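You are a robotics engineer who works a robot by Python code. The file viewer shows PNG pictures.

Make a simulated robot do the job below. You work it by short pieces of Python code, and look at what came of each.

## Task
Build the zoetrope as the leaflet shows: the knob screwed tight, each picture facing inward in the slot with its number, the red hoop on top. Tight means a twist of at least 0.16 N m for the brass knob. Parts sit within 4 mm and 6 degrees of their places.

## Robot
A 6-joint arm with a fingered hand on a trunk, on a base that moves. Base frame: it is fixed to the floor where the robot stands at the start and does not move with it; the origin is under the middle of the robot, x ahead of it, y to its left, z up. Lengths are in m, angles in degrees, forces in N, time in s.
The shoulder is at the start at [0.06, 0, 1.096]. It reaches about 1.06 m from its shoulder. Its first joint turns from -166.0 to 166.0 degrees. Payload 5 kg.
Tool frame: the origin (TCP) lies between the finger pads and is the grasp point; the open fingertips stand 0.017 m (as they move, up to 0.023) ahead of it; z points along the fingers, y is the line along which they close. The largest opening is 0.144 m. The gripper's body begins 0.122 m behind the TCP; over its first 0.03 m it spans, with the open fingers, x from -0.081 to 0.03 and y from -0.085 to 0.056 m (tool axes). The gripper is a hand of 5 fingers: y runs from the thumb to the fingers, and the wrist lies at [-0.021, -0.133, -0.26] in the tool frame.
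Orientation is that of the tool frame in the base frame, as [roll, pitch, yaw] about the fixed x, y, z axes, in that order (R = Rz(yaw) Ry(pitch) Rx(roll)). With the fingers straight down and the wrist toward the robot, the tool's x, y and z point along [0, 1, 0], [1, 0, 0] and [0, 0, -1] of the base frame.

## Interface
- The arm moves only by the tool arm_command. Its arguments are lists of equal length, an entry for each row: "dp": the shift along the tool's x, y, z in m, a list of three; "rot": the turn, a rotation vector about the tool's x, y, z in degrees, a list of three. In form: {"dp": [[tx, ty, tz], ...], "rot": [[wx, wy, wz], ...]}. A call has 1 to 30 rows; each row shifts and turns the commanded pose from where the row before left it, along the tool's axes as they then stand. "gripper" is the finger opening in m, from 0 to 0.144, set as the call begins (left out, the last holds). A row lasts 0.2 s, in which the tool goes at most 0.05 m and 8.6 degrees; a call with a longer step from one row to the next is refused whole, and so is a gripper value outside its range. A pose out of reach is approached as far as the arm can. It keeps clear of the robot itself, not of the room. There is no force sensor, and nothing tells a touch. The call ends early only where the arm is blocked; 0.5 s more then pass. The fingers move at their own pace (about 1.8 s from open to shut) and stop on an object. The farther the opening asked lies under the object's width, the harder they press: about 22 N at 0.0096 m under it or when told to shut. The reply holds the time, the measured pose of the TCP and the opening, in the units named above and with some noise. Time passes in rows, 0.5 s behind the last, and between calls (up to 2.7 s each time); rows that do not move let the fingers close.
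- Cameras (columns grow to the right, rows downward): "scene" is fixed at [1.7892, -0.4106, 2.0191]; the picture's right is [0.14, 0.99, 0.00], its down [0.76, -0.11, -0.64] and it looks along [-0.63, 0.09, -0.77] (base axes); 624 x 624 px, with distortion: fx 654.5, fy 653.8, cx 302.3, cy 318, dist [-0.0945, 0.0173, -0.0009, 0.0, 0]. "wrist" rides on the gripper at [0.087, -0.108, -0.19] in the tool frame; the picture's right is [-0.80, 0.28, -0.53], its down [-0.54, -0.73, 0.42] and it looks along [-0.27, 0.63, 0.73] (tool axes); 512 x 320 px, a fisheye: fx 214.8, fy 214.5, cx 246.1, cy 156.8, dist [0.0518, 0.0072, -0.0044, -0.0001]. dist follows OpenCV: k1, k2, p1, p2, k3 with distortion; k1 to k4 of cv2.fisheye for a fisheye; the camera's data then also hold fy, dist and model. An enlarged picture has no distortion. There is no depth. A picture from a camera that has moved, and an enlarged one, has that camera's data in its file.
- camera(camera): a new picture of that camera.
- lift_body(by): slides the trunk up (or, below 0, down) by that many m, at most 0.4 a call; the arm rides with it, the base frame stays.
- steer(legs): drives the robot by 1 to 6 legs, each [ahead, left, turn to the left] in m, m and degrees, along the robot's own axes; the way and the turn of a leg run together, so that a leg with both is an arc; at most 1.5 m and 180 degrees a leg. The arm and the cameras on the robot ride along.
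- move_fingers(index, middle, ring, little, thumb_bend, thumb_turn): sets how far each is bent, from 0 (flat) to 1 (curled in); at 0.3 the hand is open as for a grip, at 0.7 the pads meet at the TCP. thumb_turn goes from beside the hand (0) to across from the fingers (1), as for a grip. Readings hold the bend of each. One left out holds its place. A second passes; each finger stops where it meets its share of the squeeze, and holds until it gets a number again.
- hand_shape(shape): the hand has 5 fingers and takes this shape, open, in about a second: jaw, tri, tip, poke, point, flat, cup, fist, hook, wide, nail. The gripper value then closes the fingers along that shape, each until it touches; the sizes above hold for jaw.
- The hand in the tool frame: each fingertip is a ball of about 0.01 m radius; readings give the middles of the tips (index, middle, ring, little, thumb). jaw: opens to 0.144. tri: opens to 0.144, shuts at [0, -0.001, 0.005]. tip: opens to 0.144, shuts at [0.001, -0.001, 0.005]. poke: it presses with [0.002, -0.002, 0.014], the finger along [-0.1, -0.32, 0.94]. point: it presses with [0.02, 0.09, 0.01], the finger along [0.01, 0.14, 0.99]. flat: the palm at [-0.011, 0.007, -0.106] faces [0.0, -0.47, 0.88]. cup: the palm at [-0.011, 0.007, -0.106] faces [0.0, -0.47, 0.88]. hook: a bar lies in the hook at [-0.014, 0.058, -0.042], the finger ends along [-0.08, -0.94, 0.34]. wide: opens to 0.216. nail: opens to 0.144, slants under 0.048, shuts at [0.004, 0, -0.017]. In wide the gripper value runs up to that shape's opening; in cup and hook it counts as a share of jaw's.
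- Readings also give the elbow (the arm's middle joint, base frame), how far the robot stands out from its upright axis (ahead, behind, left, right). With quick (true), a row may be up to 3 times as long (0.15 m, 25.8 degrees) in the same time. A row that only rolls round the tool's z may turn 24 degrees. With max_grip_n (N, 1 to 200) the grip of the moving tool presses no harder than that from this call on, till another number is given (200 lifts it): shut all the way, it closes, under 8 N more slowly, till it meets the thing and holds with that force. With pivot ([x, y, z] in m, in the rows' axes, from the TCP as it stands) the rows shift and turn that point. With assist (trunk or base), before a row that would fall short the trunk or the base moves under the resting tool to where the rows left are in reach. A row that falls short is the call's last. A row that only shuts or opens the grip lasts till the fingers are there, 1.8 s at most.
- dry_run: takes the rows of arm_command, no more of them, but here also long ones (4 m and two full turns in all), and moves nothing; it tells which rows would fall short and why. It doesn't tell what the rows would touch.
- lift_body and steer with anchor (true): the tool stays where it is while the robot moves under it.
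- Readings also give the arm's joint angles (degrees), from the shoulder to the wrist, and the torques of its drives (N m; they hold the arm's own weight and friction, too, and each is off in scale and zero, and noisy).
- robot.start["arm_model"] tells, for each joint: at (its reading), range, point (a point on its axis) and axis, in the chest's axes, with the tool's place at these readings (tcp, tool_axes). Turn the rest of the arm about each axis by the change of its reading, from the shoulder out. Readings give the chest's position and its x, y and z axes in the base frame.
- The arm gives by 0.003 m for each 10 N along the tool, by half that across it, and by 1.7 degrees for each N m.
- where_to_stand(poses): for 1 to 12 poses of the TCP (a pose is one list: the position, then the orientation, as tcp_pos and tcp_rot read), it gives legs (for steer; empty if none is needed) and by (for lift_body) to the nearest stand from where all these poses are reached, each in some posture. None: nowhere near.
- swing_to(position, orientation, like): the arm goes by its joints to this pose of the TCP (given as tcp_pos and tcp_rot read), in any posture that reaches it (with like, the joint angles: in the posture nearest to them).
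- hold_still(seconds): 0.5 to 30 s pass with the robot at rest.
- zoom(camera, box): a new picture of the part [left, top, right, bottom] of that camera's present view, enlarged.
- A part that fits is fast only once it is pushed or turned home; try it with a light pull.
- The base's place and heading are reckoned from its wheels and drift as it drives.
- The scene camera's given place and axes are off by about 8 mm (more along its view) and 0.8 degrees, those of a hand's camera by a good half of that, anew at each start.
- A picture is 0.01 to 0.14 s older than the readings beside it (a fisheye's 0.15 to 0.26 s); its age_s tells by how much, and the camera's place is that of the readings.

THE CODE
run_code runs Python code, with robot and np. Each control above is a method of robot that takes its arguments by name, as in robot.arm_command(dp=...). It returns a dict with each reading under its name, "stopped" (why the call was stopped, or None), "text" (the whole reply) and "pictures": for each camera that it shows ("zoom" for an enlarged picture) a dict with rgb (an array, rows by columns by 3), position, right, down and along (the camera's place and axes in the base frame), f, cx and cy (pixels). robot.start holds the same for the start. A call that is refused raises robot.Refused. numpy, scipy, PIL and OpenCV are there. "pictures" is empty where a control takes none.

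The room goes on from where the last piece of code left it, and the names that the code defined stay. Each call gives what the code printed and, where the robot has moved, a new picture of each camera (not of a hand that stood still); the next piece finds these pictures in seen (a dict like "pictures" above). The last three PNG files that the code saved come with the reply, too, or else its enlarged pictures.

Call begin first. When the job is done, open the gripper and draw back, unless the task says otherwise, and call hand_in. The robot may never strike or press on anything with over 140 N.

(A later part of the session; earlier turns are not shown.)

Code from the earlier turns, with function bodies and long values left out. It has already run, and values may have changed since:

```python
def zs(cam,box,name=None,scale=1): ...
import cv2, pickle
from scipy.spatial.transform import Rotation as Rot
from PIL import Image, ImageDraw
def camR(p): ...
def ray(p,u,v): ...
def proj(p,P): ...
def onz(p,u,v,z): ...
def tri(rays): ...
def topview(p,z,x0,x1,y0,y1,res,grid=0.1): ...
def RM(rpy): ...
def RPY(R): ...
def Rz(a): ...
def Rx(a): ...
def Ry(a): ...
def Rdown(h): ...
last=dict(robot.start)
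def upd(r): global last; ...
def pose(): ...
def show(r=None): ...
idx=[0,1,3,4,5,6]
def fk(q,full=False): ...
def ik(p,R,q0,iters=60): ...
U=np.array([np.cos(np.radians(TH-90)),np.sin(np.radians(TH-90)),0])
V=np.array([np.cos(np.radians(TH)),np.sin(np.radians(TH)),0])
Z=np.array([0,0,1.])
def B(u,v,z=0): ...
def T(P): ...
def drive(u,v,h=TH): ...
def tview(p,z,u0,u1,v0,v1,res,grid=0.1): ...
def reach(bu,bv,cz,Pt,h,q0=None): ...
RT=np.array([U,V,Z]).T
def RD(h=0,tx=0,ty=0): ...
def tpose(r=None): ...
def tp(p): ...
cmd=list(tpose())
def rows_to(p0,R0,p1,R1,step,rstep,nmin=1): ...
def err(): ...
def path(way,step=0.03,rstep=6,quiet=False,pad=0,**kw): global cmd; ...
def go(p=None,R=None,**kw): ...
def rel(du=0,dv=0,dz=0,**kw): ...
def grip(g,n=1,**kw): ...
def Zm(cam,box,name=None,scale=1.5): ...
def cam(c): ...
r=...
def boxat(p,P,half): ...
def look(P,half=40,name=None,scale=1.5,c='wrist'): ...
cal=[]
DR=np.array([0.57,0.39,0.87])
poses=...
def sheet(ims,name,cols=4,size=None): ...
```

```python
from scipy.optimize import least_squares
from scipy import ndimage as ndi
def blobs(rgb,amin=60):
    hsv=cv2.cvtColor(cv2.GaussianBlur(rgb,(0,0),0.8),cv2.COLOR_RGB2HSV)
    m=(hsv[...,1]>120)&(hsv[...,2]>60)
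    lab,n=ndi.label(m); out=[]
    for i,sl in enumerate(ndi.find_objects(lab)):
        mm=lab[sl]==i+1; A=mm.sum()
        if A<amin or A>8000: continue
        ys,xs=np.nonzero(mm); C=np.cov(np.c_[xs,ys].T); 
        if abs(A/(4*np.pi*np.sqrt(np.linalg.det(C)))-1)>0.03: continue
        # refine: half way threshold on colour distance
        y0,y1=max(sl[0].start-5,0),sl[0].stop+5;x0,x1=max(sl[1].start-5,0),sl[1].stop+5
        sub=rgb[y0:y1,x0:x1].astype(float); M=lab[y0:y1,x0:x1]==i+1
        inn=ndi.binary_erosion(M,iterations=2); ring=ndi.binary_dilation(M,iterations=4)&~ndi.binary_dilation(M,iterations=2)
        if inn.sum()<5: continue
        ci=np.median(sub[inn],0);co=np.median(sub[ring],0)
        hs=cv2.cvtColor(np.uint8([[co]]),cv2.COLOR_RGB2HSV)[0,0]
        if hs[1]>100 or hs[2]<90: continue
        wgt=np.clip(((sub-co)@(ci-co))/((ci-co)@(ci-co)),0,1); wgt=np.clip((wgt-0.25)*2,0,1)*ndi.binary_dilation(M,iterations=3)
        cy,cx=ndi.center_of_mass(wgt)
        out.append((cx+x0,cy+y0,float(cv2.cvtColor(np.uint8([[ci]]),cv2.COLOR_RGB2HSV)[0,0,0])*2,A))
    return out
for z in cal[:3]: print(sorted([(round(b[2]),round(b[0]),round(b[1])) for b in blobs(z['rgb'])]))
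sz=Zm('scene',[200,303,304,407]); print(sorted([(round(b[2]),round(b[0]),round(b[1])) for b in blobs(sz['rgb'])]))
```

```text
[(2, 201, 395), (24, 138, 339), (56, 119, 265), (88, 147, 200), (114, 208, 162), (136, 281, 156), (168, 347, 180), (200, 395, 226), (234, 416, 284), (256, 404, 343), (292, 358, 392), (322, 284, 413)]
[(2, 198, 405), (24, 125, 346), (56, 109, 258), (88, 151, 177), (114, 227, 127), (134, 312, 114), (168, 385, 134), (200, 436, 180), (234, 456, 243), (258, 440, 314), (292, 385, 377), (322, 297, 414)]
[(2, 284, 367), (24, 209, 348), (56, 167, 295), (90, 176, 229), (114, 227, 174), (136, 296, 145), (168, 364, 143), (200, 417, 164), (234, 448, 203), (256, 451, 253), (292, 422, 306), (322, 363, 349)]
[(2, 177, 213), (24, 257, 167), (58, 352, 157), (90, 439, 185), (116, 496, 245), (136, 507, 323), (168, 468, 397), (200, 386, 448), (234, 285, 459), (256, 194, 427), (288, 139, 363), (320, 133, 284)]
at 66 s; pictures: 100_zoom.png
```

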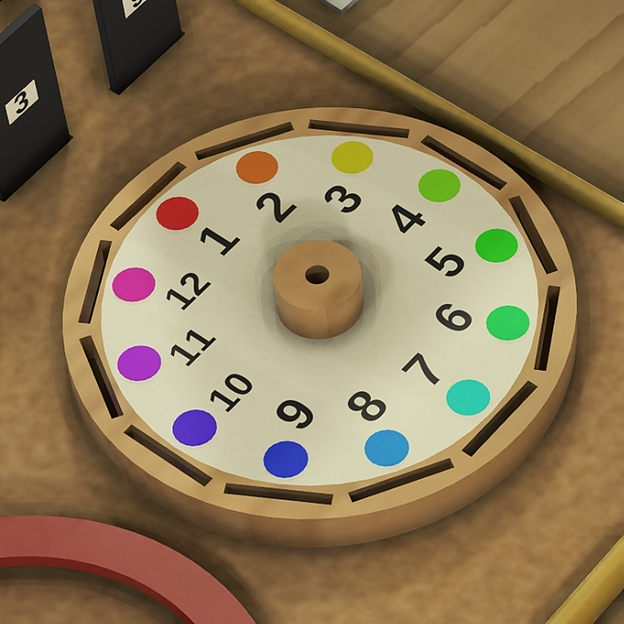

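```python
HUE=np.array([2,24,56,88,114,136,168,200,234,256,291,322])
def dots(z):
    o={}
    for b in blobs(z['rgb']):
        d=np.abs((HUE-b[2]+180)%360-180); k=int(d.argmin())
        if d[k]<8: o.setdefault(k,[]).append(b[:2])
    return {k:np.array(v[0]) for k,v in o.items() if len(v)==1}
def corr(p,x):
    # x: translation (camera axes, m), rotation vector (camera axes, rad)
    q=dict(p);R=camR(p); q['position']=p['position']+R@x[:3]; R2=R@Rot.from_rotvec(x[3:6]).as_matrix()
    q['right'],q['down'],q['along']=R2.T
    return q
def dotpts(c,a,r,tilt=(0,0)):
    an=np.radians(a-30*np.arange(12))
    return np.array(c)+(Rot.from_rotvec([tilt[0],tilt[1],0]).as_matrix()@np.c_[r*np.cos(an),r*np.sin(an),0*an].T).T
for z in cal: z['dots']=dots(z)
def res(x):
    D=dotpts(x[6:9],x[9],x[10]); o=[]
    for z in cal:
        ks=list(z['dots']); o.append((proj(corr(z,x[:6]),D[ks])-np.array([z['dots'][k] for k in ks])).ravel())
    return np.concatenate(o)
x0=np.r_[np.zeros(6),0.57,0.39,0.87,-90,0.065]
f=least_squares(res,x0,x_scale=[1e-3]*9+[1,1e-3]); print(f.x,np.degrees(f.x[3:6]),'rms',np.sqrt(np.mean(f.fun**2)))
D=dotpts(f.x[6:9],f.x[9],f.x[10])
for z in cal:
    ks=list(z['dots']); e=proj(corr(z,f.x[:6]),D[ks])-np.array([z['dots'][k] for k in ks])
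    g=least_squares(lambda y:(proj(corr(corr(z,f.x[:6]),y),D[ks])-np.array([z['dots'][k] for k in ks])).ravel(),np.zeros(6))
    print(len(ks),round(z['f']),e.mean(0),e.std(0),'free rms',np.sqrt(np.mean(g.fun**2)).round(3),(g.x[:3]*1000).round(1),np.degrees(g.x[3:]).round(2))
```

```text
[ -0.0079   0.0026  -0.0159   0.0104   0.0117  -0.0016   0.5675   0.3705   0.8774 -88.2688   0.0704] [ 0.5948  0.6681 -0.0915] rms 1.9940844375939961
12 760 [0.5598 1.1949] [0.8219 0.5433] free rms 0.037 [ 6.2 -2.4  3.7] [-0.46 -0.94  0.01]
12 635 [-2.6609 -0.2868] [0.3703 0.4254] free rms 0.052 [ 4.8 -2.8  3.5] [-0.55 -1.07  0.11]
12 497 [1.2598 0.9788] [0.4182 0.2749] free rms 0.044 [ 6.  -0.9  2.8] [-0.28 -0.75  0.08]
12 558 [ 0.1616 -3.0856] [0.3595 0.6676] free rms 0.041 [ 2.1 -3.3  3. ] [-0.43 -0.41  0.06]
12 813 [ 2.2363 -0.6881] [0.7102 0.3677] free rms 0.043 [ 4.3 -1.9  1.4] [-0.23 -0.51 -0.02]
10 826 [ 2.4076 -1.1008] [0.3033 0.2852] free rms 0.027 [ 2.6 -4.5  0.4] [-0.41 -0.16 -0.12]
11 620 [-5.1847 -0.932 ] [1.0433 0.686 ] free rms 0.038 [ 6.3 -1.6  0. ] [-0.12 -0.97  0.19]
12 795 [0.5188 1.3997] [0.1307 0.2827] free rms 0.03 [ 3.1 -1.3  1.3] [-0.31 -0.35  0.15]
12 675 [0.4992 3.0869] [0.4643 0.7345] free rms 0.038 [7.2 0.4 0.4] [-0.23 -0.8   0.13]
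10 794 [-0.3729 -0.7576] [0.5152 0.7466] free rms 0.034 [ 3.   0.9 -3.8] [ 0.07 -0.2   0.24]
at 66 s; pictures: none, as the robot has not moved
```

```python
# nominal mount in tool frame
MP=np.mean([z['tool'][1].T@(z['position']-z['tool'][0]) for z in cal],0)
MR=Rot.from_matrix([z['tool'][1].T@camR(z) for z in cal]).mean().as_matrix()
print(MP,np.std([z['tool'][1].T@(z['position']-z['tool'][0]) for z in cal],0)); print(MR)
def withpose(z,p,R):
    q=dict(z); q['position']=np.array(p)+R@MP; q['right'],q['down'],q['along']=(R@MR).T; return q
for al in (0,0.5,1):
    cal2=[withpose(z,al*np.array(P)+(1-al)*z['tool'][0],R if al>0.7 else z['tool'][1]) for z,(P,R) in zip(cal,poses)]
    def res(x):
        D=dotpts(x[6:9],x[9],x[10]); o=[]
        for z in cal2:
            ks=list(z['dots']); o.append((proj(corr(z,x[:6]),D[ks])-np.array([z['dots'][k] for k in ks])).ravel())
        return np.concatenate(o)
    f=least_squares(res,x0,x_scale=[1e-3]*9+[1,1e-3]); print(al,f.x,np.degrees(f.x[3:6]),'rms',np.sqrt(np.mean(f.fun**2)))
```

```text
[ 0.0876 -0.1081 -0.1895] [0.0006 0.001  0.0005]
[[-0.7963 -0.5427 -0.2672]
 [ 0.2841 -0.7255  0.6268]
 [-0.534   0.4232  0.7319]]
0 [ -0.0081   0.0071  -0.0127   0.0182   0.0115  -0.0044   0.5696   0.3697   0.8777 -87.9229   0.0697] [ 1.042   0.661  -0.2524] rms 2.1300451794852475
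0.5 [ -0.0091   0.0049  -0.0139   0.0172   0.0146  -0.0037   0.5688   0.3708   0.8776 -88.0366   0.0699] [ 0.986   0.8348 -0.214 ] rms 2.100059700361531
1 [ -0.012   -0.0004  -0.0184   0.0118   0.0202   0.0007   0.5655   0.3729   0.8762 -88.4828   0.0708] [0.6781 1.1595 0.04  ] rms 2.7290312076245034
at 66 s; pictures: none, as the robot has not moved
```

```python
for z in cal[:5]: print((z['position']-(z['tool'][0]+z['tool'][1]@MP))*1000,(z['full']['position']-z['position'])*1000)
def pnp(z,r=0.07,x0=None):
    # drum pose in picture's own (nominal) world
    d=z.get('dots') or dots(z); ks=list(d); uv=np.array([d[k] for k in ks])
    best=None
    for a0 in ([-88] if x0 is None else [None]):
        g=least_squares(lambda y:(proj(z,dotpts(y[:3],y[3],r,y[4:6])[ks])-uv).ravel(),np.r_[0.57,0.38,0.87,a0,0,0] if x0 is None else x0,x_scale=[1e-3]*3+[1,.01,.01])
    return g.x,np.sqrt(np.mean(g.fun**2))
def probe(tag):
    z=look(DR,60); x,e=pnp(z); Rc=camR(z); ct=z['position']-(Rc@MR.T)@MP
    print(tag,'t',last['time'],'cmd',cmd[0],'read-cmd',((z['tool'][0]-cmd[0])*1000).round(1),'cam-cmd',((ct-cmd[0])*1000).round(1),'drum',(x[:3]*1000).round(2),x[3].round(2),np.degrees(x[4:]).round(2))
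go([0.68,0.33,1.03],RD(0)); probe('a')
for i in range(3): upd(robot.hold_still(seconds=0.7)); probe('hold')
for d in [(1,0,0),(1,0,0),(0,1,0),(0,1,0),(0,0,-1),(0,0,-1),(-2,0,0),(0,-2,0),(0,0,2),(0,0,-20),(0,0,20)]:
    rel(*(np.array(d)/1000),quiet=True); upd(robot.hold_still(seconds=0.7)); probe(str(d))
```

```text
[-0.8477 -1.9973  1.0525] [0. 0. 0.]
[ 0.117   0.6373 -0.0116] [0. 0. 0.]
[ 0.427   0.3038 -0.3468] [0. 0. 0.]
[-0.0944 -0.1277  0.3705] [0. 0. 0.]
[ 0.4932 -1.6412 -0.0596] [0. 0. 0.]
at [0.6782 0.3319 1.0311] err mm [-1.8  1.9  1.1] deg [-0.5  0.2 -0.2] gap 0.0259
a t 67.4 cmd [0.68 0.33 1.03] read-cmd [-1.8  1.9  1.1] cam-cmd [-0.8  1.3  2. ] drum [575.98 381.62 869.64] -88.48 [ 0.02 -0.31]
hold t 68.1 cmd [0.68 0.33 1.03] read-cmd [-1.8  1.9  1.3] cam-cmd [0.2 2.7 2.7] drum [575.51 379.52 871.85] -88.43 [-0.23 -0.07]
hold t 68.8 cmd [0.68 0.33 1.03] read-cmd [-1.7  2.   1.3] cam-cmd [0.3 2.7 2.7] drum [575.42 379.54 871.87] -88.42 [-0.24 -0.05]
hold t 69.5 cmd [0.68 0.33 1.03] read-cmd [-1.7  2.   1.3] cam-cmd [0.3 2.7 2.8] drum [575.42 379.53 871.87] -88.42 [-0.25 -0.05]
(1, 0, 0) t 70.7 cmd [0.681 0.33  1.03 ] read-cmd [-0.4  1.3  0.9] cam-cmd [-1.4  1.2  2.1] drum [573.39 378.36 870.11] -88.38 [-0.34 -0.04]
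(1, 0, 0) t 71.9 cmd [0.682 0.33  1.03 ] read-cmd [-0.2  0.7  1.4] cam-cmd [0.6 1.3 2.8] drum [575.49 379.   871.34] -88.38 [-0.26 -0.11]
(0, 1, 0) t 73.1 cmd [0.682 0.331 1.03 ] read-cmd [-0.7  0.4  0.1] cam-cmd [0.8 0.8 2.5] drum [575.56 379.04 871.44] -88.39 [-0.26 -0.12]
(0, 1, 0) t 74.2 cmd [0.682 0.332 1.03 ] read-cmd [-0.5 -0.1 -0.2] cam-cmd [0.1 0.9 2.2] drum [574.45 379.84 871.27] -88.47 [-0.28 -0.04]
(0, 0, -1) t 75.6 cmd [0.682 0.332 1.029] read-cmd [-1.6 -0.9  0.6] cam-cmd [-1.3  1.3  1.7] drum [573.94 379.3  870.87] -88.4 [-0.34 -0.1 ]
(0, 0, -1) t 76.5 cmd [0.682 0.332 1.028] read-cmd [-1.6 -0.9  1.6] cam-cmd [-1.3  1.3  2.7] drum [573.94 379.31 870.86] -88.4 [-0.34 -0.1 ]
(-2, 0, 0) t 77.9 cmd [0.68  0.332 1.028] read-cmd [-1.4 -0.1  0.7] cam-cmd [-0.2  1.8  2.3] drum [575.61 379.57 871.32] -88.42 [-0.25 -0.24]
(0, -2, 0) t 79.1 cmd [0.68  0.33  1.028] read-cmd [-0.2 -0.5  0.9] cam-cmd [ 0.6 -0.2  0.7] drum [575.33 378.51 870.24] -88.48 [-0.38 -0.04]
(0, 0, 2) t 80.4 cmd [0.68 0.33 1.03] read-cmd [-1.2  0.8  1.4] cam-cmd [-1.1  0.6  1.7] drum [574.58 378.58 871.22] -88.49 [-0.36 -0.09]
(0, 0, -20) t 81.7 cmd [0.68 0.33 1.01] read-cmd [-1.8 -0.1  1.2] cam-cmd [-1.4  1.1  1.3] drum [574.33 379.91 870.53] -88.4 [-0.28 -0.04]
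(0, 0, 20) t 83.0 cmd [0.68 0.33 1.03] read-cmd [-2.4  2.7 -0.3] cam-cmd [-1.6  2.2  1.3] drum [574.15 378.81 869.96] -88.45 [-0.32  0.02]
at 83 s; pictures: scene, wrist, 148_zoom.png, 152_zoom.png, 156_zoom.png
```

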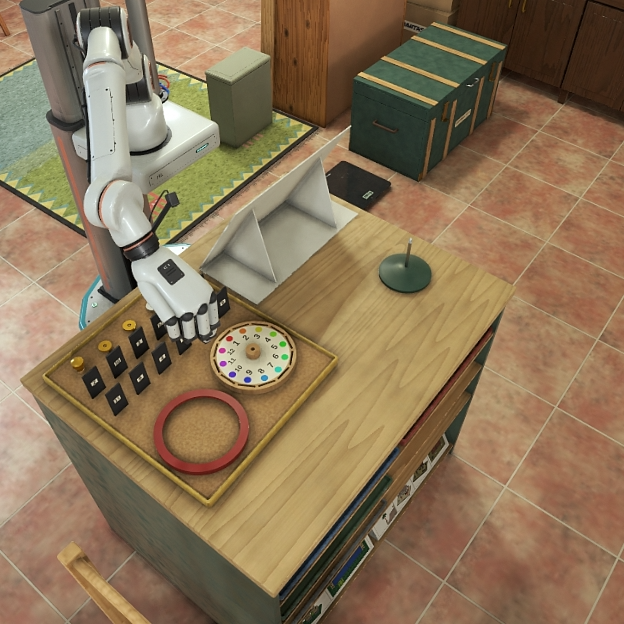

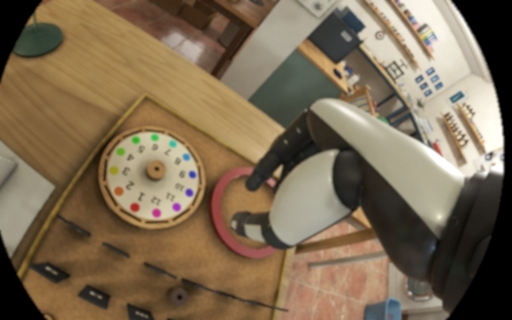

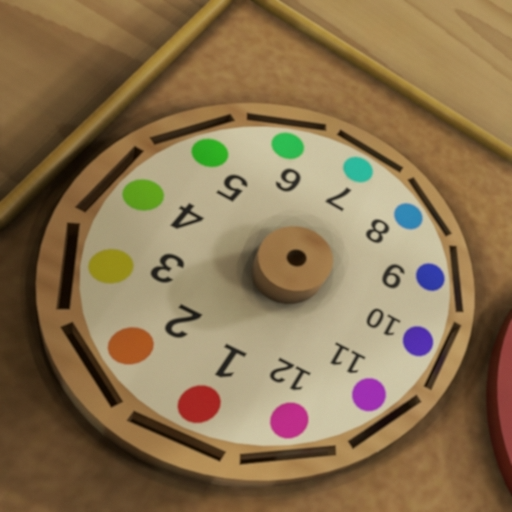

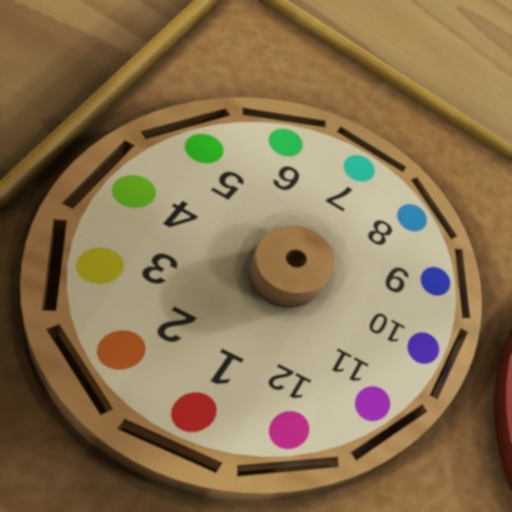

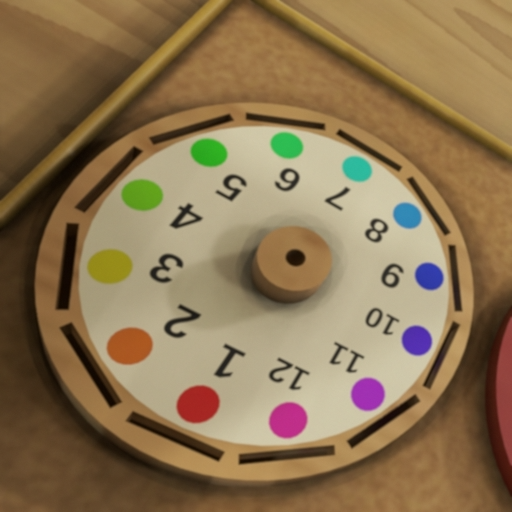

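```python
def settle(t=0.6): return upd(robot.hold_still(seconds=t))
def chest(): return T(last['chest position']),RT.T@np.array(last['chest axes']).T
def qnow(): return np.array(last['joint angles'])[idx]
def ikt(P,R,q0=None):
    C,Rc=chest(); return ik(Rc.T@(np.array(P)-C),Rc.T@R,qnow() if q0 is None else q0,100)
LEAF=np.array([[u,0.07+0.155*s,0.84+0.257*s] for u in np.linspace(0.015,0.45,30) for s in np.linspace(0,1,20)])
def clear(P,R,q):
    C,Rc=chest(); _,_,pts,_=fk(q,True); pts=C+pts@Rc.T
    el=pts[2]; wr=np.array(P)+R@np.array([-0.021,-0.133,-0.26])
    S=[(el+(wr-el)*s,0.055) for s in np.linspace(0,1,10)]
    for c,r_ in [((0.087,-0.108,-0.19),0.04),((-0.021,-0.09,-0.2),0.05),((-0.021,-0.04,-0.14),0.06),((-0.025,0.01,-0.09),0.06),((0.0,-0.045,-0.07),0.035),((0,0.035,-0.04),0.025),((0,0,0),0.035)]: S.append((np.array(P)+R@np.array(c),r_))
    return min(np.linalg.norm(LEAF-c,axis=1).min()-r_ for c,r_ in S)
def check(way,n=8):
    p0,R0=cmd;q=qnow();cl=9;em=0;j5=999
    for p1,R1 in way:
        p1=np.array(p1,float);R1=R0 if R1 is None else R1;rv=Rot.from_matrix(R0.T@R1).as_rotvec()
        for s in np.linspace(0,1,n+1)[1:]:
            P=p0+(p1-p0)*s;R=R0@Rot.from_rotvec(rv*s).as_matrix();q,e=ikt(P,R,q);em=max(em,e);cl=min(cl,clear(P,R,q));j5=min(j5,abs(q[4]))
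        p0,R0=p1,R1
    return dict(clear=round(cl,3),ikerr=round(em,4),j5=round(j5),q=q.round(0))
DR=np.array([0.572,0.378,0.872])
TG=dict(spacer=[0.69,0.215,0.88],w1=[0.62,0.10,0.865],w2=[0.69,0.10,0.865],w3=[0.765,0.10,0.865],knob=[0.84,0.10,0.88],hoop=[0.79,0.41,0.86],spindle=[0.145,0.487,0.92],cL=[0.55,0.21,0.89],cR=[0.83,0.21,0.89])
def visible(p,P,m=25):
    uv=proj(p,P); Q=(np.array(P)-p['position'])@camR(p)
    return Q[2]/np.linalg.norm(Q)>0.55 and m<uv[0]<512-m and m<uv[1]<320-m and not(uv[0]>235 and uv[1]>100 and uv[1]<260)
rng=np.random.default_rng(1)
cal=[]
def grab(names):
    settle(); full=cam('wrist'); z=Zm('wrist',boxat(full,DR,62)); z['tool']=tpose(); z['cmd']=(cmd[0].copy(),cmd[1].copy()); z['dots']=dots(z); z['full']=full; z['sub']={}
    for n in names:
        if visible(full,TG[n]): z['sub'][n]=Zm('wrist',boxat(full,TG[n],62 if n in('hoop','cL','cR') else 36))
    cal.append(z); return z
k=0
while len(cal)<30 and k<600:
    k+=1
    P=np.array([rng.uniform(0.58,0.85),rng.uniform(0.05,0.45),rng.uniform(1.02,1.18)]); R=RD(rng.uniform(-70,50),rng.uniform(-28,20),rng.uniform(-25,25))
    pc=withpose(cal2[0]['full'],P,R)
    if not all(visible(pc,d,12) for d in dotpts(DR,0,0.075)): continue
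    c=check([(P,R)])
    if c['clear']<0.05 or c['ikerr']>1e-4 or c['j5']<20 or c['q'][2]<25 or c['q'][4]>105: continue
    go(P,R,quiet=True); z=grab(list(TG)); print(len(cal),P.round(2),len(z['dots']),list(z['sub']))
```

```text
1 [0.63 0.15 1.14] 8 ['w1', 'w2', 'w3', 'cL']
2 [0.59 0.26 1.09] 12 ['w1', 'w2', 'cL']
3 [0.74 0.15 1.15] 7 ['spacer', 'w1', 'w2', 'w3', 'knob', 'spindle', 'cL']
4 [0.62 0.38 1.13] 12 ['spindle']
5 [0.61 0.3  1.08] 11 ['spacer', 'cL']
6 [0.77 0.1  1.08] 9 ['spacer', 'w1', 'w2', 'w3', 'knob', 'hoop', 'cL', 'cR']
7 [0.72 0.36 1.07] 12 ['spacer', 'hoop']
8 [0.75 0.33 1.1 ] 12 ['hoop']
9 [0.63 0.45 1.14] 12 ['hoop']
10 [0.68 0.25 1.02] 12 ['spacer', 'w1', 'w2', 'w3', 'knob', 'cL']
11 [0.78 0.23 1.05] 8 ['spacer', 'w1', 'w2', 'w3', 'hoop', 'spindle', 'cL', 'cR']
12 [0.68 0.35 1.02] 12 []
13 [0.61 0.14 1.11] 9 ['spacer', 'w1', 'w2', 'cL']
14 [0.62 0.25 1.04] 11 ['spacer', 'cL']
15 [0.61 0.19 1.03] 10 ['spacer', 'cL', 'cR']
16 [0.66 0.09 1.14] 7 ['spacer', 'w1', 'w2', 'w3', 'knob', 'hoop', 'cL', 'cR']
17 [0.64 0.22 1.09] 9 ['spacer', 'w1', 'w2', 'hoop', 'cL']
18 [0.62 0.2  1.07] 9 ['spacer', 'w1', 'w2', 'cL']
19 [0.65 0.27 1.11] 10 ['spacer', 'cL', 'cR']
20 [0.65 0.28 1.15] 12 ['hoop', 'cR']
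21 [0.63 0.15 1.1 ] 9 ['spacer', 'w1', 'w2', 'w3', 'knob', 'spindle', 'cL']
22 [0.64 0.36 1.06] 12 ['spacer', 'hoop', 'cL']
23 [0.62 0.23 1.09] 10 ['spacer', 'spindle', 'cL']
24 [0.64 0.19 1.11] 9 ['spacer', 'spindle', 'cL', 'cR']
25 [0.63 0.24 1.08] 10 ['spacer', 'hoop', 'cL']
26 [0.71 0.31 1.08] 10 ['spacer', 'w1', 'hoop', 'spindle', 'cL']
27 [0.8  0.24 1.06] 12 ['spacer', 'w3', 'knob', 'hoop', 'cL']
28 [0.76 0.23 1.09] 10 ['spacer', 'w1', 'w2', 'hoop', 'spindle', 'cL', 'cR']
29 [0.71 0.37 1.12] 12 ['spacer', 'w1', 'hoop', 'cL', 'cR']
30 [0.77 0.27 1.09] 9 ['spacer', 'w1', 'w2', 'w3', 'knob', 'hoop', 'cL', 'cR']
at 168 s; pictures: scene, wrist, 399_zoom.png, 400_zoom.png, 401_zoom.png
```

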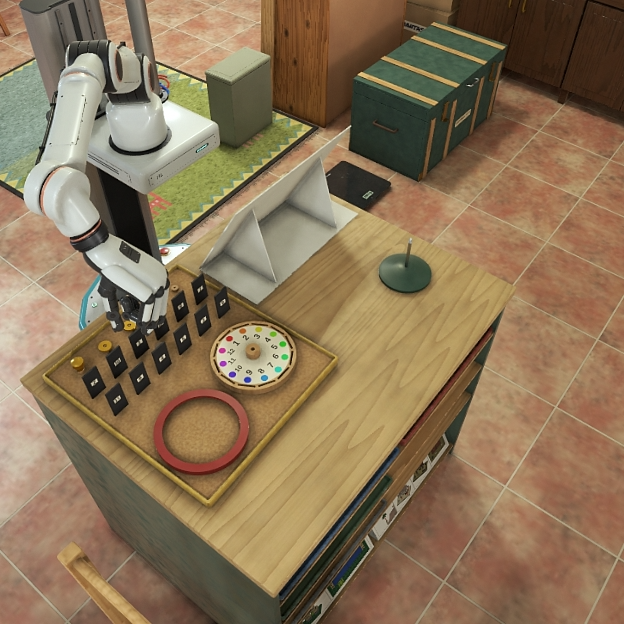

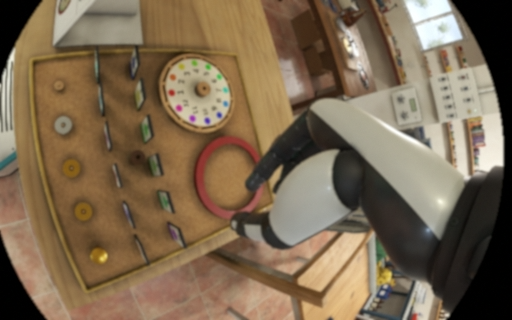

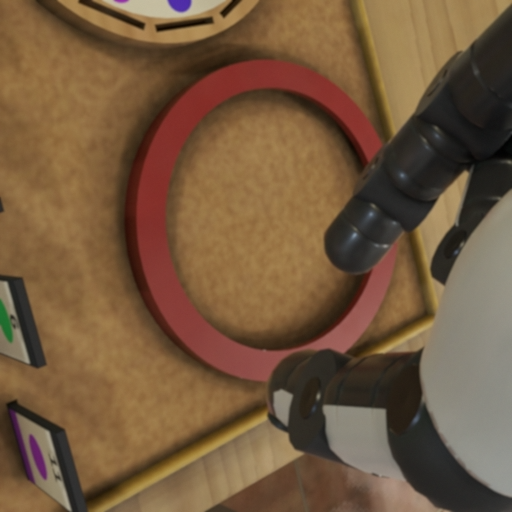

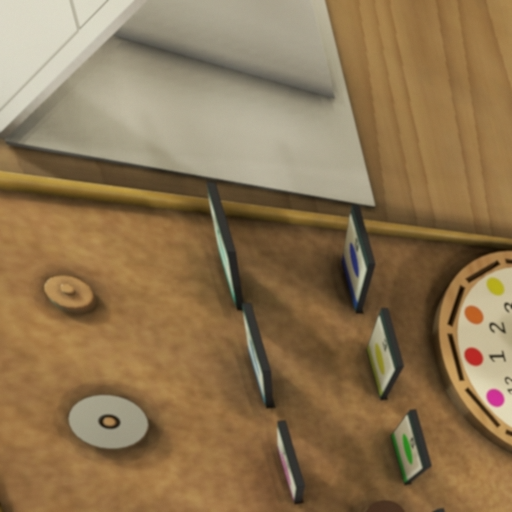

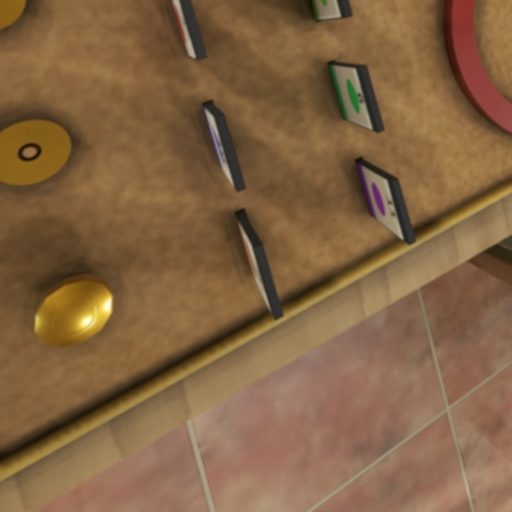

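```python
def dots2(z,D):
    # refine with predicted positions, for small dots too
    rgb=z['rgb'].astype(float); o={}
    uv=proj(z,D); cen=D.mean(0)
    n=np.cross(D[3]-cen,D[0]-cen); n/=np.linalg.norm(n); e1=(D[0]-cen)/np.linalg.norm(D[0]-cen); e2=np.cross(n,e1)
    g=np.linspace(-0.0125,0.0125,51); GX,GY=np.meshgrid(g,g); rr=np.hypot(GX,GY)
    for k in range(12):
        c=D[k].copy(); ok=True
        for it in range(3):
            q=proj(z,c+GX.reshape(-1,1)*e1+GY.reshape(-1,1)*e2).astype(np.float32).reshape(51,51,2)
            if q.min()<1 or q.max()>rgb.shape[0]-2: ok=False;break
            sub=cv2.remap(z['rgb'].astype(np.float32),q[...,0],q[...,1],cv2.INTER_LINEAR)
            sub=sub/sub.sum(2,keepdims=True)*1
            raw=cv2.remap(z['rgb'].astype(np.float32),q[...,0],q[...,1],cv2.INTER_LINEAR)
            ci=np.median(raw[rr<0.004],0);co=np.median(raw[(rr>0.0092)&(rr<0.0102)],0)
            hs=cv2.cvtColor(np.uint8([[ci]]),cv2.COLOR_RGB2HSV)[0,0]
            if abs((hs[0]*2.-HUE[k]+180)%360-180)>10 or hs[1]<100 or co.min()<60: ok=False;break
            wv=((raw-co)@(ci-co))/((ci-co)@(ci-co)); w=np.clip((wv-0.25)*2,0,1)*(rr<0.0098)
            c=c+e1*(w*GX).sum()/w.sum()+e2*(w*GY).sum()/w.sum()
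        if ok and (w[(rr>0.0092)&(rr<0.0098)]>0.3).mean()<0.03 and (w[rr<0.006]<0.7).mean()<0.02: o[k]=proj(z,c)
    return o
def fitdrum(z,x0,r,refine=True):
    d=dots(z)
    x=np.array(x0,float)
    for it in range(2 if refine else 1):
        ks=list(d); uv=np.array([d[k] for k in ks])
        g=least_squares(lambda y:(proj(z,dotpts(y[:3],y[3],r,y[4:6])[ks])-uv).ravel(),x,x_scale=[1e-3]*3+[1,.01,.01],loss='soft_l1',f_scale=0.3); x=g.x
        if it==0 and refine: d=dots2(z,dotpts(x[:3],x[3],r,x[4:6]))
    return x,np.sqrt(np.mean(g.fun**2)),d
for z in cal:
    x,e,d=fitdrum(z,[0.574,0.379,0.871,-88.4,0,0],0.07); z['dots']=d; z['x']=x
print([len(z['dots']) for z in cal])
def drumR(x): return Rot.from_rotvec([x[4],x[5],0]).as_matrix()@Rz(x[3])
# drum pose in the camera frame (for r=0.07)
for z in cal:
    Rc=camR(z); z['dc']=Rc.T@(z['x'][:3]-z['position']); z['dR']=Rc.T@drumR(z['x'])
def tooltrue(z,y):
    # y: mount dpos(3, tool), drot(3), drum centre(3), yaw, scale, tilt(2)
    mp=MP0+y[:3]; mr=MR@Rot.from_rotvec(y[3:6]).as_matrix()
    Rc=drumR([0,0,0,y[9],y[11],y[12]])@z['dR'].T; pc=y[6:9]-Rc@z['dc']*y[10]
    R=Rc@mr.T; return pc-R@mp,R
MP0=MP.copy()
def res(y):
    o=[]
    for z in cal:
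        p,R=tooltrue(z,y); Rn=camR(z)@MR.T; pn=z['position']-Rn@MP0
        pm=(pn+z['tool'][0])/2
        o.append(np.r_[(p-pm)/0.0006,Rot.from_matrix(R@Rn.T).as_rotvec()/np.radians(0.12)])
    return np.concatenate(o)
f=least_squares(res,np.r_[np.zeros(6),0.574,0.379,0.871,-88.4,1,0,0],x_scale=[1e-3]*9+[1,.01,.001,.001])
sd=np.sqrt(np.diag(np.linalg.inv(f.jac.T@f.jac)))
print(f.x,'\n',sd,np.degrees(f.x[3:6]),np.degrees(f.x[11:]),'r',0.07*f.x[10]); E=f.fun.reshape(-1,6)*np.r_[[0.6]*3,[0.12]*3]; print(E.std(0)); print(E.round(2))
YC=f.x
print('true-cmd'); E=np.array([np.r_[(tooltrue(z,YC)[0]-z['cmd'][0])*1000,np.degrees(Rot.from_matrix(tooltrue(z,YC)[1]@z['cmd'][1].T).as_rotvec())] for z in cal]); print(E.mean(0),E.std(0))
```

```text
[12, 12, 12, 12, 12, 12, 12, 12, 12, 12, 12, 12, 12, 12, 12, 12, 12, 12, 12, 12, 12, 12, 12, 12, 12, 12, 12, 12, 12, 12]
[  0.0052  -0.0079  -0.0012   0.0053   0.0015   0.0002   0.5689   0.3716   0.8748 -88.3085   0.9929  -0.0005  -0.0001] 
 [0.0003 0.0003 0.0005 0.0007 0.0007 0.0009 0.0003 0.0003 0.0004 0.0471 0.001  0.0006 0.0007] [0.3042 0.0853 0.0101] [-0.031  -0.0064] r 0.06950157983563139
[0.4356 0.4579 0.3846 0.0558 0.0647 0.0676]
[[ 0.1  -0.25 -0.17  0.05 -0.05  0.01]
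 [-0.17  0.15  0.02 -0.03  0.01 -0.04]
 [ 0.43  0.23  0.42  0.03 -0.01  0.06]
 [ 0.2  -0.17 -0.22 -0.01 -0.1  -0.09]
 [ 0.53 -0.15 -0.61 -0.   -0.06  0.04]
 [ 0.13  0.33  0.11  0.11  0.01  0.12]
 [-0.2   0.54  0.01 -0.02 -0.08 -0.07]
 [ 0.63  0.45 -0.68  0.08  0.08 -0.09]
 [-0.78  0.36 -0.08 -0.12 -0.13 -0.06]
 [ 0.37  0.    0.95  0.02 -0.1   0.09]
 [-0.27 -0.45  0.03  0.09 -0.05 -0.04]
 [ 0.77 -0.05  0.1  -0.01 -0.03 -0.06]
 [-0.52 -0.02  0.44 -0.05  0.06  0.08]
 [ 0.23 -0.22  0.53  0.02 -0.02  0.05]
 [ 0.25  0.18  0.11  0.01 -0.03 -0.  ]
 [-0.67 -0.87 -0.37  0.1   0.11  0.03]
 [ 0.65 -0.61 -0.5  -0.09  0.07  0.06]
 [ 0.19  0.54  0.08  0.08  0.03 -0.02]
 [ 0.57 -0.54  0.28 -0.07 -0.03  0.07]
 [ 0.15  1.15 -0.3  -0.02  0.13 -0.04]
 [-0.46  0.43 -0.51  0.02  0.05 -0.02]
 [-0.26 -0.05  0.17 -0.   -0.04  0.02]
 [-0.08 -0.39  0.1   0.03  0.03 -0.07]
 [-0.   -0.09 -0.21 -0.04  0.06  0.12]
 [ 0.33  0.28  0.01 -0.03  0.06 -0.05]
 [-0.64  0.77  0.7  -0.03  0.04 -0.02]
 [-0.23 -0.53 -0.38  0.01  0.09 -0.16]
 [-0.75 -0.83  0.46  0.04  0.    0.1 ]
 [-0.47 -0.21 -0.41 -0.08  0.    0.01]
 [-0.06  0.04 -0.07 -0.01 -0.01  0.04]]
true-cmd
[-0.0619 -0.1708  1.8892 -0.0308  0.0136 -0.1777] [1.2184 0.9248 0.9705 0.1613 0.1529 0.1259]
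at 168 s; pictures: none, as the robot has not moved
```

```python
MPc=MP0+YC[:3]; MRc=MR@Rot.from_rotvec(YC[3:6]).as_matrix(); RDOT=0.0695
def setpose(z,p,R):
    q=dict(z); q['position']=np.array(p)+R@MPc; q['right'],q['down'],q['along']=(R@MRc).T; q['tp']=(np.array(p),R); return q
VW={}
for z in cal:
    p,R=tooltrue(z,YC)
    VW.setdefault('drum',[]).append(setpose(z,p,R))
    for n,s in z['sub'].items(): VW.setdefault(n,[]).append(setpose(s,p,R))
def circ(c,r,n=48,a0=0,a1=360,R=None):
    a=np.radians(np.linspace(a0,a1,n,endpoint=(a1-a0)<360)); P=np.c_[r*np.cos(a),r*np.sin(a),0*a]; Tn=np.c_[-np.sin(a),np.cos(a),0*a]
    if R is not None: P=P@R.T;Tn=Tn@R.T
    return np.array(c)+P,Tn
def seg(a,b,n=10,m=0.1):
    a=np.array(a,float);b=np.array(b,float);s=np.linspace(m,1-m,n)[:,None]
    return a+(b-a)*s,np.tile((b-a)/np.linalg.norm(b-a),(n,1))
def cat(cs): return np.concatenate([c[0] for c in cs]),np.concatenate([c[1] for c in cs])
def findedges(z,P,Tn,w,thr=3.0):
    uv=proj(z,P); t=proj(z,P+Tn*1e-4)-uv; t/=np.linalg.norm(t,axis=1)[:,None]; n=np.c_[t[:,1],-t[:,0]]
    if '_f' not in z: z['_f']=cv2.GaussianBlur(z['rgb'].astype(np.float32),(0,0),0.7)
    s=np.arange(-w-1,w+1.01,0.5); acc=0
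    for o in(-1,0,1):
        q=(uv[:,None,:]+s[None,:,None]*n[:,None,:]+o*t[:,None,:]).astype(np.float32)
        acc=acc+cv2.remap(z['_f'],q[...,0],q[...,1],cv2.INTER_LINEAR,borderMode=cv2.BORDER_REPLICATE)/3
    g=np.linalg.norm(acc[:,2:]-acc[:,:-2],axis=2); s=s[1:-1]
    pk=np.zeros_like(g,bool); pk[:,1:-1]=(g[:,1:-1]>=g[:,:-2])&(g[:,1:-1]>g[:,2:])
    sc=g*pk*np.exp(-0.5*(s/(0.8*w))**2); k=sc.argmax(1); i=np.arange(len(k)); k=np.clip(k,1,len(s)-2)
    a,b,c=g[i,k-1],g[i,k],g[i,k+1]; off=s[k]+0.5*np.clip(0.5*(a-c)/(a-2*b+c-1e-9),-1,1)
    H_,W_=z['rgb'].shape[:2]
    ok=(sc.max(1)>0)&(b>thr)&(uv[:,0]>3)&(uv[:,0]<W_-4)&(uv[:,1]>3)&(uv[:,1]<H_-4)
    return uv+off[:,None]*n,n,ok
def efit(model,x0,views,ws=(8,4,2.5,2),free=None,xs=None,verbose=True,thr=3.0,prior=None):
    x=np.array(x0,float); free=list(range(len(x))) if free is None else free
    xs=np.full(len(x),1e-3) if xs is None else np.array(xs,float)
    for w in ws:
        obs=[findedges(z,*model(x,z),w,thr) for z in views]
        def rs(y):
            xx=x.copy();xx[free]=y
            o=[(((proj(z,model(xx,z)[0])-e)*n).sum(1))[ok] for z,(e,n,ok) in zip(views,obs)]
            if prior is not None: o.append(prior(xx))
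            return np.concatenate(o)
        g=least_squares(rs,x[free],x_scale=xs[free],loss='cauchy',f_scale=max(0.4,w/6)); x[free]=g.x
    if verbose: print('fit',x.round(5),'med|r| %.2f inl %.2f n %d'%(np.median(np.abs(g.fun)),np.mean(np.abs(g.fun)<0.7),len(g.fun)))
    return x
def crop(z,P,half,size=300,pts=None,col=(0,255,255)):
    uv=proj(z,P); s=size/(2*half)
    M=np.array([[s,0,size/2-s*uv[0]],[0,s,size/2-s*uv[1]]])
    im=cv2.warpAffine(z['rgb'],M,(size,size),flags=cv2.INTER_CUBIC)
    if pts is not None:
        for q in np.atleast_2d(proj(z,pts))*s+M[:,2]:
            if np.all(np.abs(q)<5000): cv2.circle(im,(int(round(q[0]*16)),int(round(q[1]*16))),12,col,-1,cv2.LINE_AA,4)
    return im
def cropm(z,P,m,size=300,pts=None):
    d=(np.array(P)-z['position'])@z['along']; return crop(z,P,m*z['f']/d,size,pts)
sheet([cropm(z,TG['spacer'],0.05,200,[TG['spacer']]) for z in VW['spacer']],'a.png',6)
sheet([cropm(z,TG['w2'],0.04,200,[TG['w2']]) for z in VW['w2']]+[cropm(z,TG['knob'],0.04,200,[TG['knob']]) for z in VW['knob']],'b.png',6)
sheet([cropm(z,TG['spindle'],0.1,300,[TG['spindle']]) for z in VW['spindle']],'c.png',4)
```

```text
at 168 s; pictures: a.png, b.png, c.png
```

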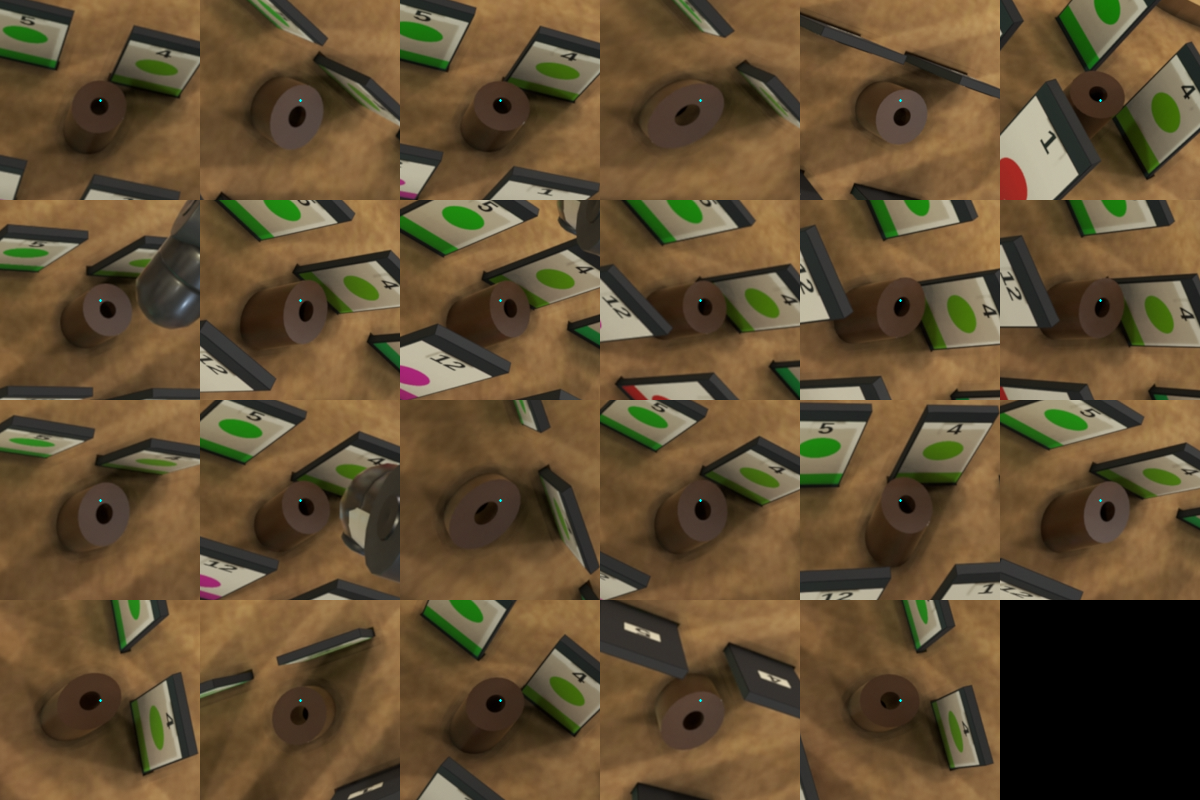

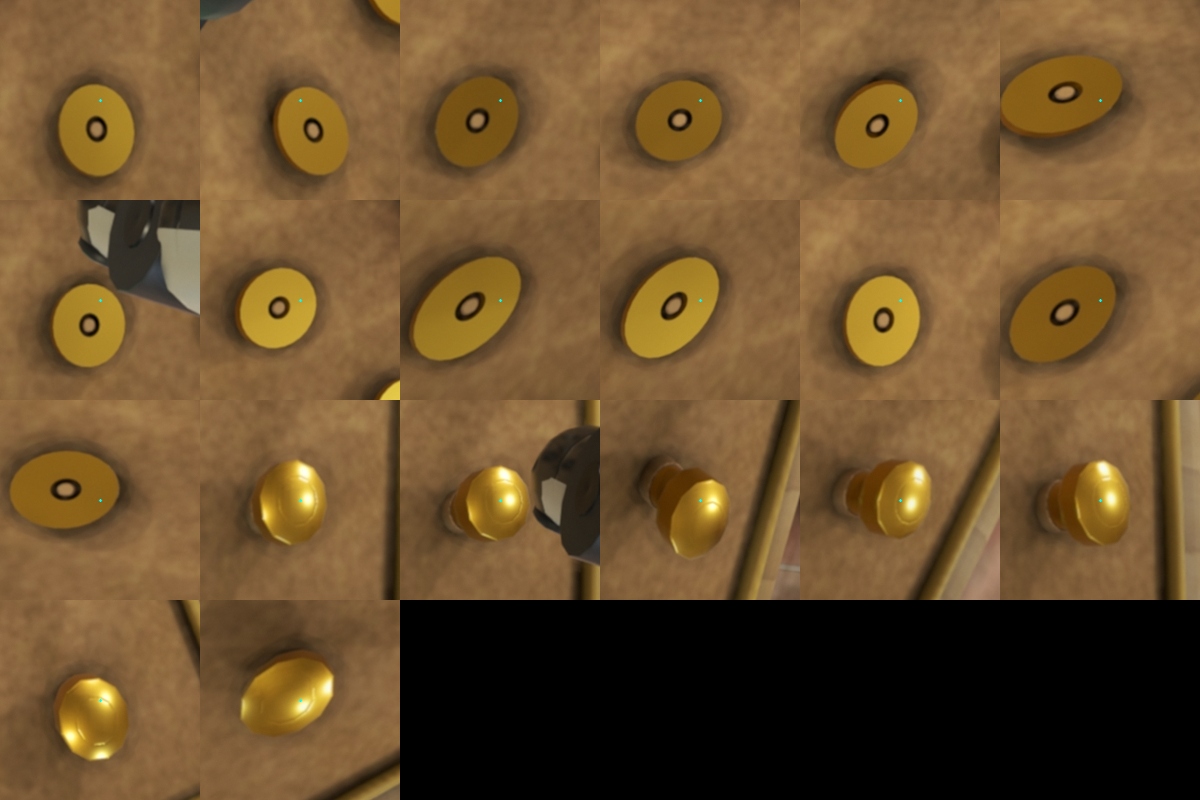

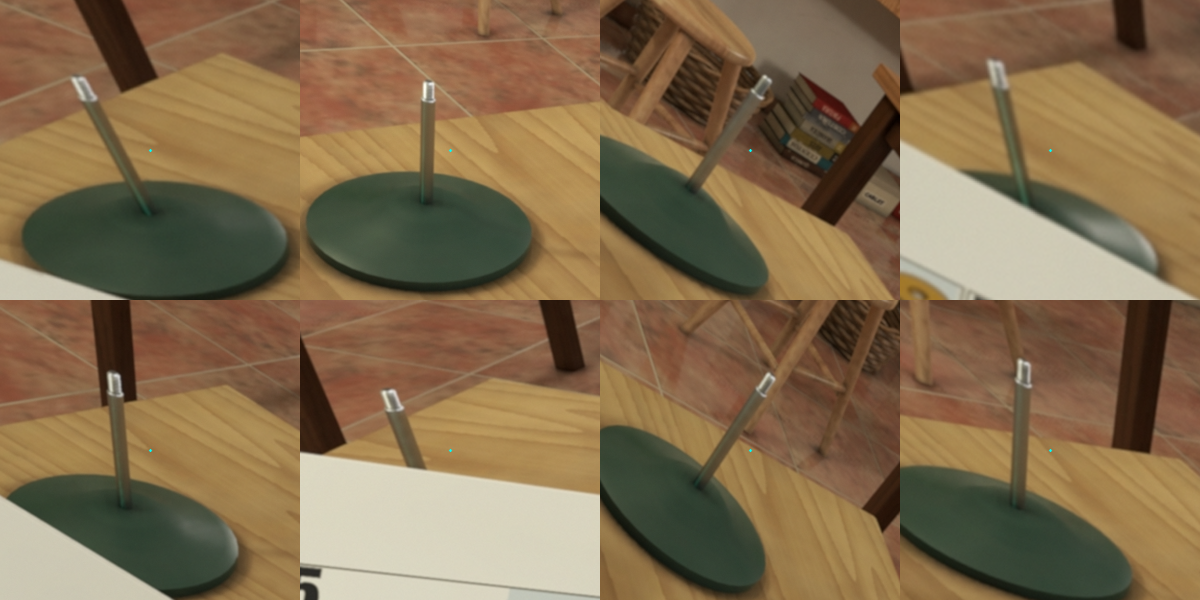

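```python
def uncrop(z,P,m,size,x,y):
    d=(np.array(P)-z['position'])@z['along']; half=m*z['f']/d; return proj(z,P)+(np.array([x,y])-size/2)*(2*half/size)
def tric(n,m,size,lst,P=None):
    P=TG[n] if P is None else P
    return tri([ray(VW[n][i],*uncrop(VW[n][i],P,m,size,x,y)) for i,x,y in lst])
sp0=tric('spacer',0.05,200,[(0,99,106),(1,97,116),(4,102,117),(5,98,94),(8,110,108),(21,93,120)]);print(sp0)
w0=tric('w2',0.04,200,[(0,97,129),(1,113,130),(2,77,120),(4,77,125),(5,64,92),(12,65,89)]);print(w0)
s0=tric('spindle',0.1,300,[(0,78,78),(1,129,82),(2,166,77),(3,95,62),(4,113,74),(7,123,62)]);print(s0)
ring=lambda x,z:cat([circ(x[:3],x[3],48),circ(x[:3],x[4],20)])
xsp=efit(ring,[*sp0[0],0.013,0.0045],VW['spacer'])
xw2=efit(ring,[*w0[0],0.016,0.0047],VW['w2'],ws=(4,2.5,2))
xw1=efit(ring,xw2+[-0.075,0,0,0,0],VW['w1'],ws=(14,8,4,2.5,2),free=[0,1,2,3])
xw3=efit(ring,xw2+[0.075,0,0,0,0],VW['w3'],ws=(14,8,4,2.5,2),free=[0,1,2,3])
sheet([cropm(z,xsp[:3],0.03,200,ring(xsp,z)[0]) for z in VW['spacer'][:6]]+[cropm(z,x[:3],0.03,200,ring(x,z)[0]) for n,x in(('w1',xw1),('w2',xw2),('w3',xw3)) for z in VW[n][:6]],'a.png',6)
```

```text
(array([0.6902, 0.2084, 0.8894]), [0.0002, 0.0004, 0.0004, 0.0002, 0.0001, 0.0001])
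(array([0.6839, 0.0912, 0.8685]), [0.0003, 0.0002, 0.0004, 0.0002, 0.0003, 0.0003])
(array([0.128 , 0.4813, 0.9618]), [0.0003, 0.0007, 0.0006, 0.0002, 0.0002, 0.0005])
fit [0.6901 0.2084 0.8894 0.013  0.0042] med|r| 0.28 inl 0.87 n 1495
fit [0.6839 0.0913 0.8686 0.015  0.0042] med|r| 0.31 inl 0.82 n 884
fit [0.6089 0.0883 0.8686 0.015  0.0042] med|r| 0.30 inl 0.89 n 1019
fit [0.7587 0.0945 0.8687 0.015  0.0042] med|r| 0.29 inl 0.86 n 603
at 168 s; pictures: a.png
```

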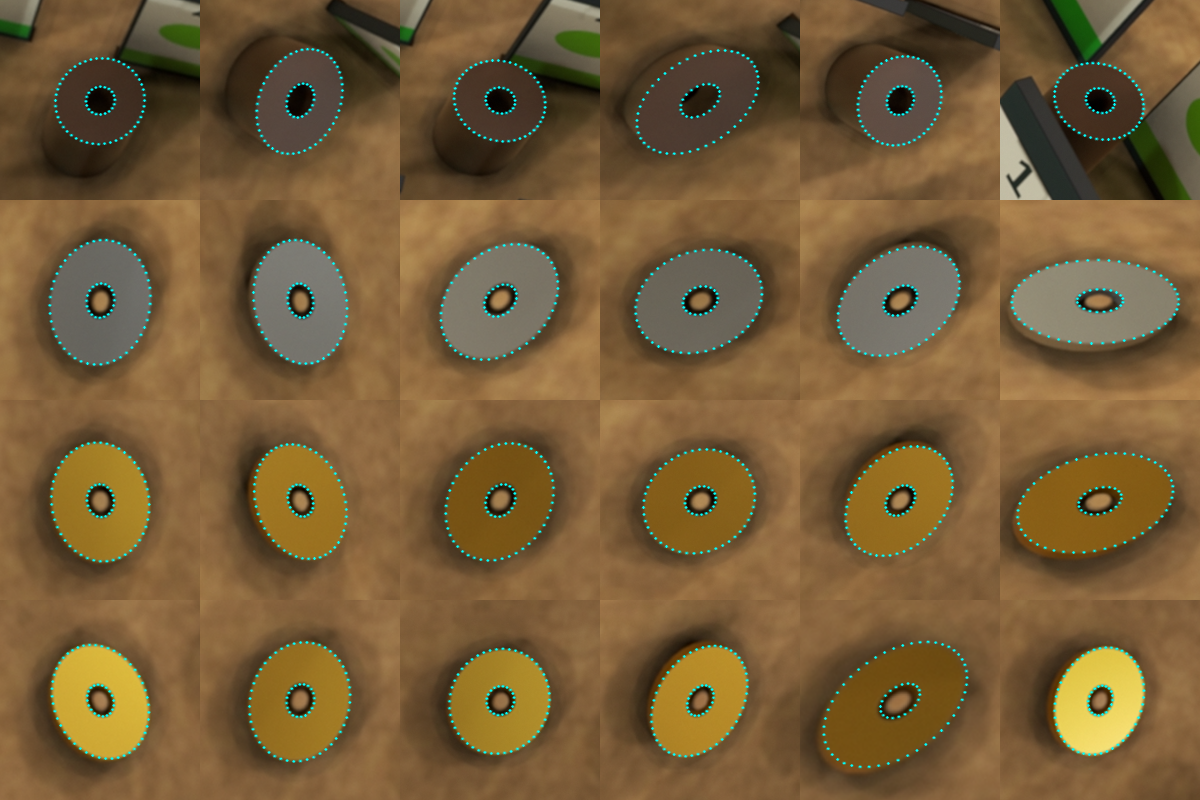

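```python
go([0.62,0.0,1.17],RD(0)); settle()
SZ={}
for n,b in dict(drum=[200,303,304,407],a=[120,250,224,354],b=[50,305,154,409],c=[355,210,459,314],hoop=[140,375,260,495],d=[150,270,254,374],e=[80,325,184,429]).items(): SZ[n]=Zm('scene',b)
DC=YC[6:9].copy(); DD=dotpts(DC,YC[9],RDOT,YC[11:13])
d=dots(SZ['drum'])
obs=[('drum',DD[k],d[k]) for k in d]+[('a',xw1[:3],np.array([292.5,497])/1.5),('a',xw2[:3],np.array([84,674])/1.5),('b',xw3[:3],np.array([499,367])/1.5),('c',s0[0],np.array([498,258])/1.5)]
g=least_squares(lambda y:np.concatenate([proj(corr(SZ[n],y),P)-uv for n,P,uv in obs]),np.zeros(6),x_scale=1e-3); XS=g.x
print(XS,np.degrees(XS[3:]),g.fun.round(2))
def sc(z): return corr(z,XS)
zz=sc(SZ['a'])
# card 8 corners seen in the scene picture
for nm,uv in dict(topA=(469,458),topB=(575,368),botA=(525,650),botB=(628,561)).items(): print(nm,[onz(zz,uv[0]/1.5,uv[1]/1.5,h).round(4) for h in ((0.905,0.915,0.925) if 'top' in nm else (0.85,0.855))])
sheet([cropm(z,TG['cL'],0.09,400,[TG['cL']]) for z in VW['cL'][:6]],'a.png',3)
```

```text
at [0.6196 0.0006 1.1707] err mm [-0.4  0.6  0.7] deg [-0.2  0.   0. ] gap 0.0262
[ 0.0362 -0.0037  0.0025  0.0057 -0.0181 -0.0136] [ 0.3284 -1.0354 -0.7769] [ 0.31 -0.11  0.31 -0.05  0.32 -0.17  0.17  0.09  0.26 -0.15  0.04  0.14  0.11 -0.17 -0.1   0.19 -0.07 -0.03 -0.28  0.21 -0.22  0.08 -0.25  0.19  0.09  0.21
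 -0.42  0.19  0.13 -0.59 -0.37 -0.04]
topA [array([0.589 , 0.1425, 0.905 ]), array([0.5941, 0.1502, 0.915 ]), array([0.5993, 0.1579, 0.925 ])]
topB [array([0.55  , 0.1412, 0.905 ]), array([0.5555, 0.1489, 0.915 ]), array([0.561 , 0.1566, 0.925 ])]
botA [array([0.598 , 0.1605, 0.85  ]), array([0.6004, 0.1641, 0.855 ])]
botB [array([0.5595, 0.1596, 0.85  ]), array([0.5621, 0.1632, 0.855 ])]
at 172 s; pictures: scene, wrist, a.png
```

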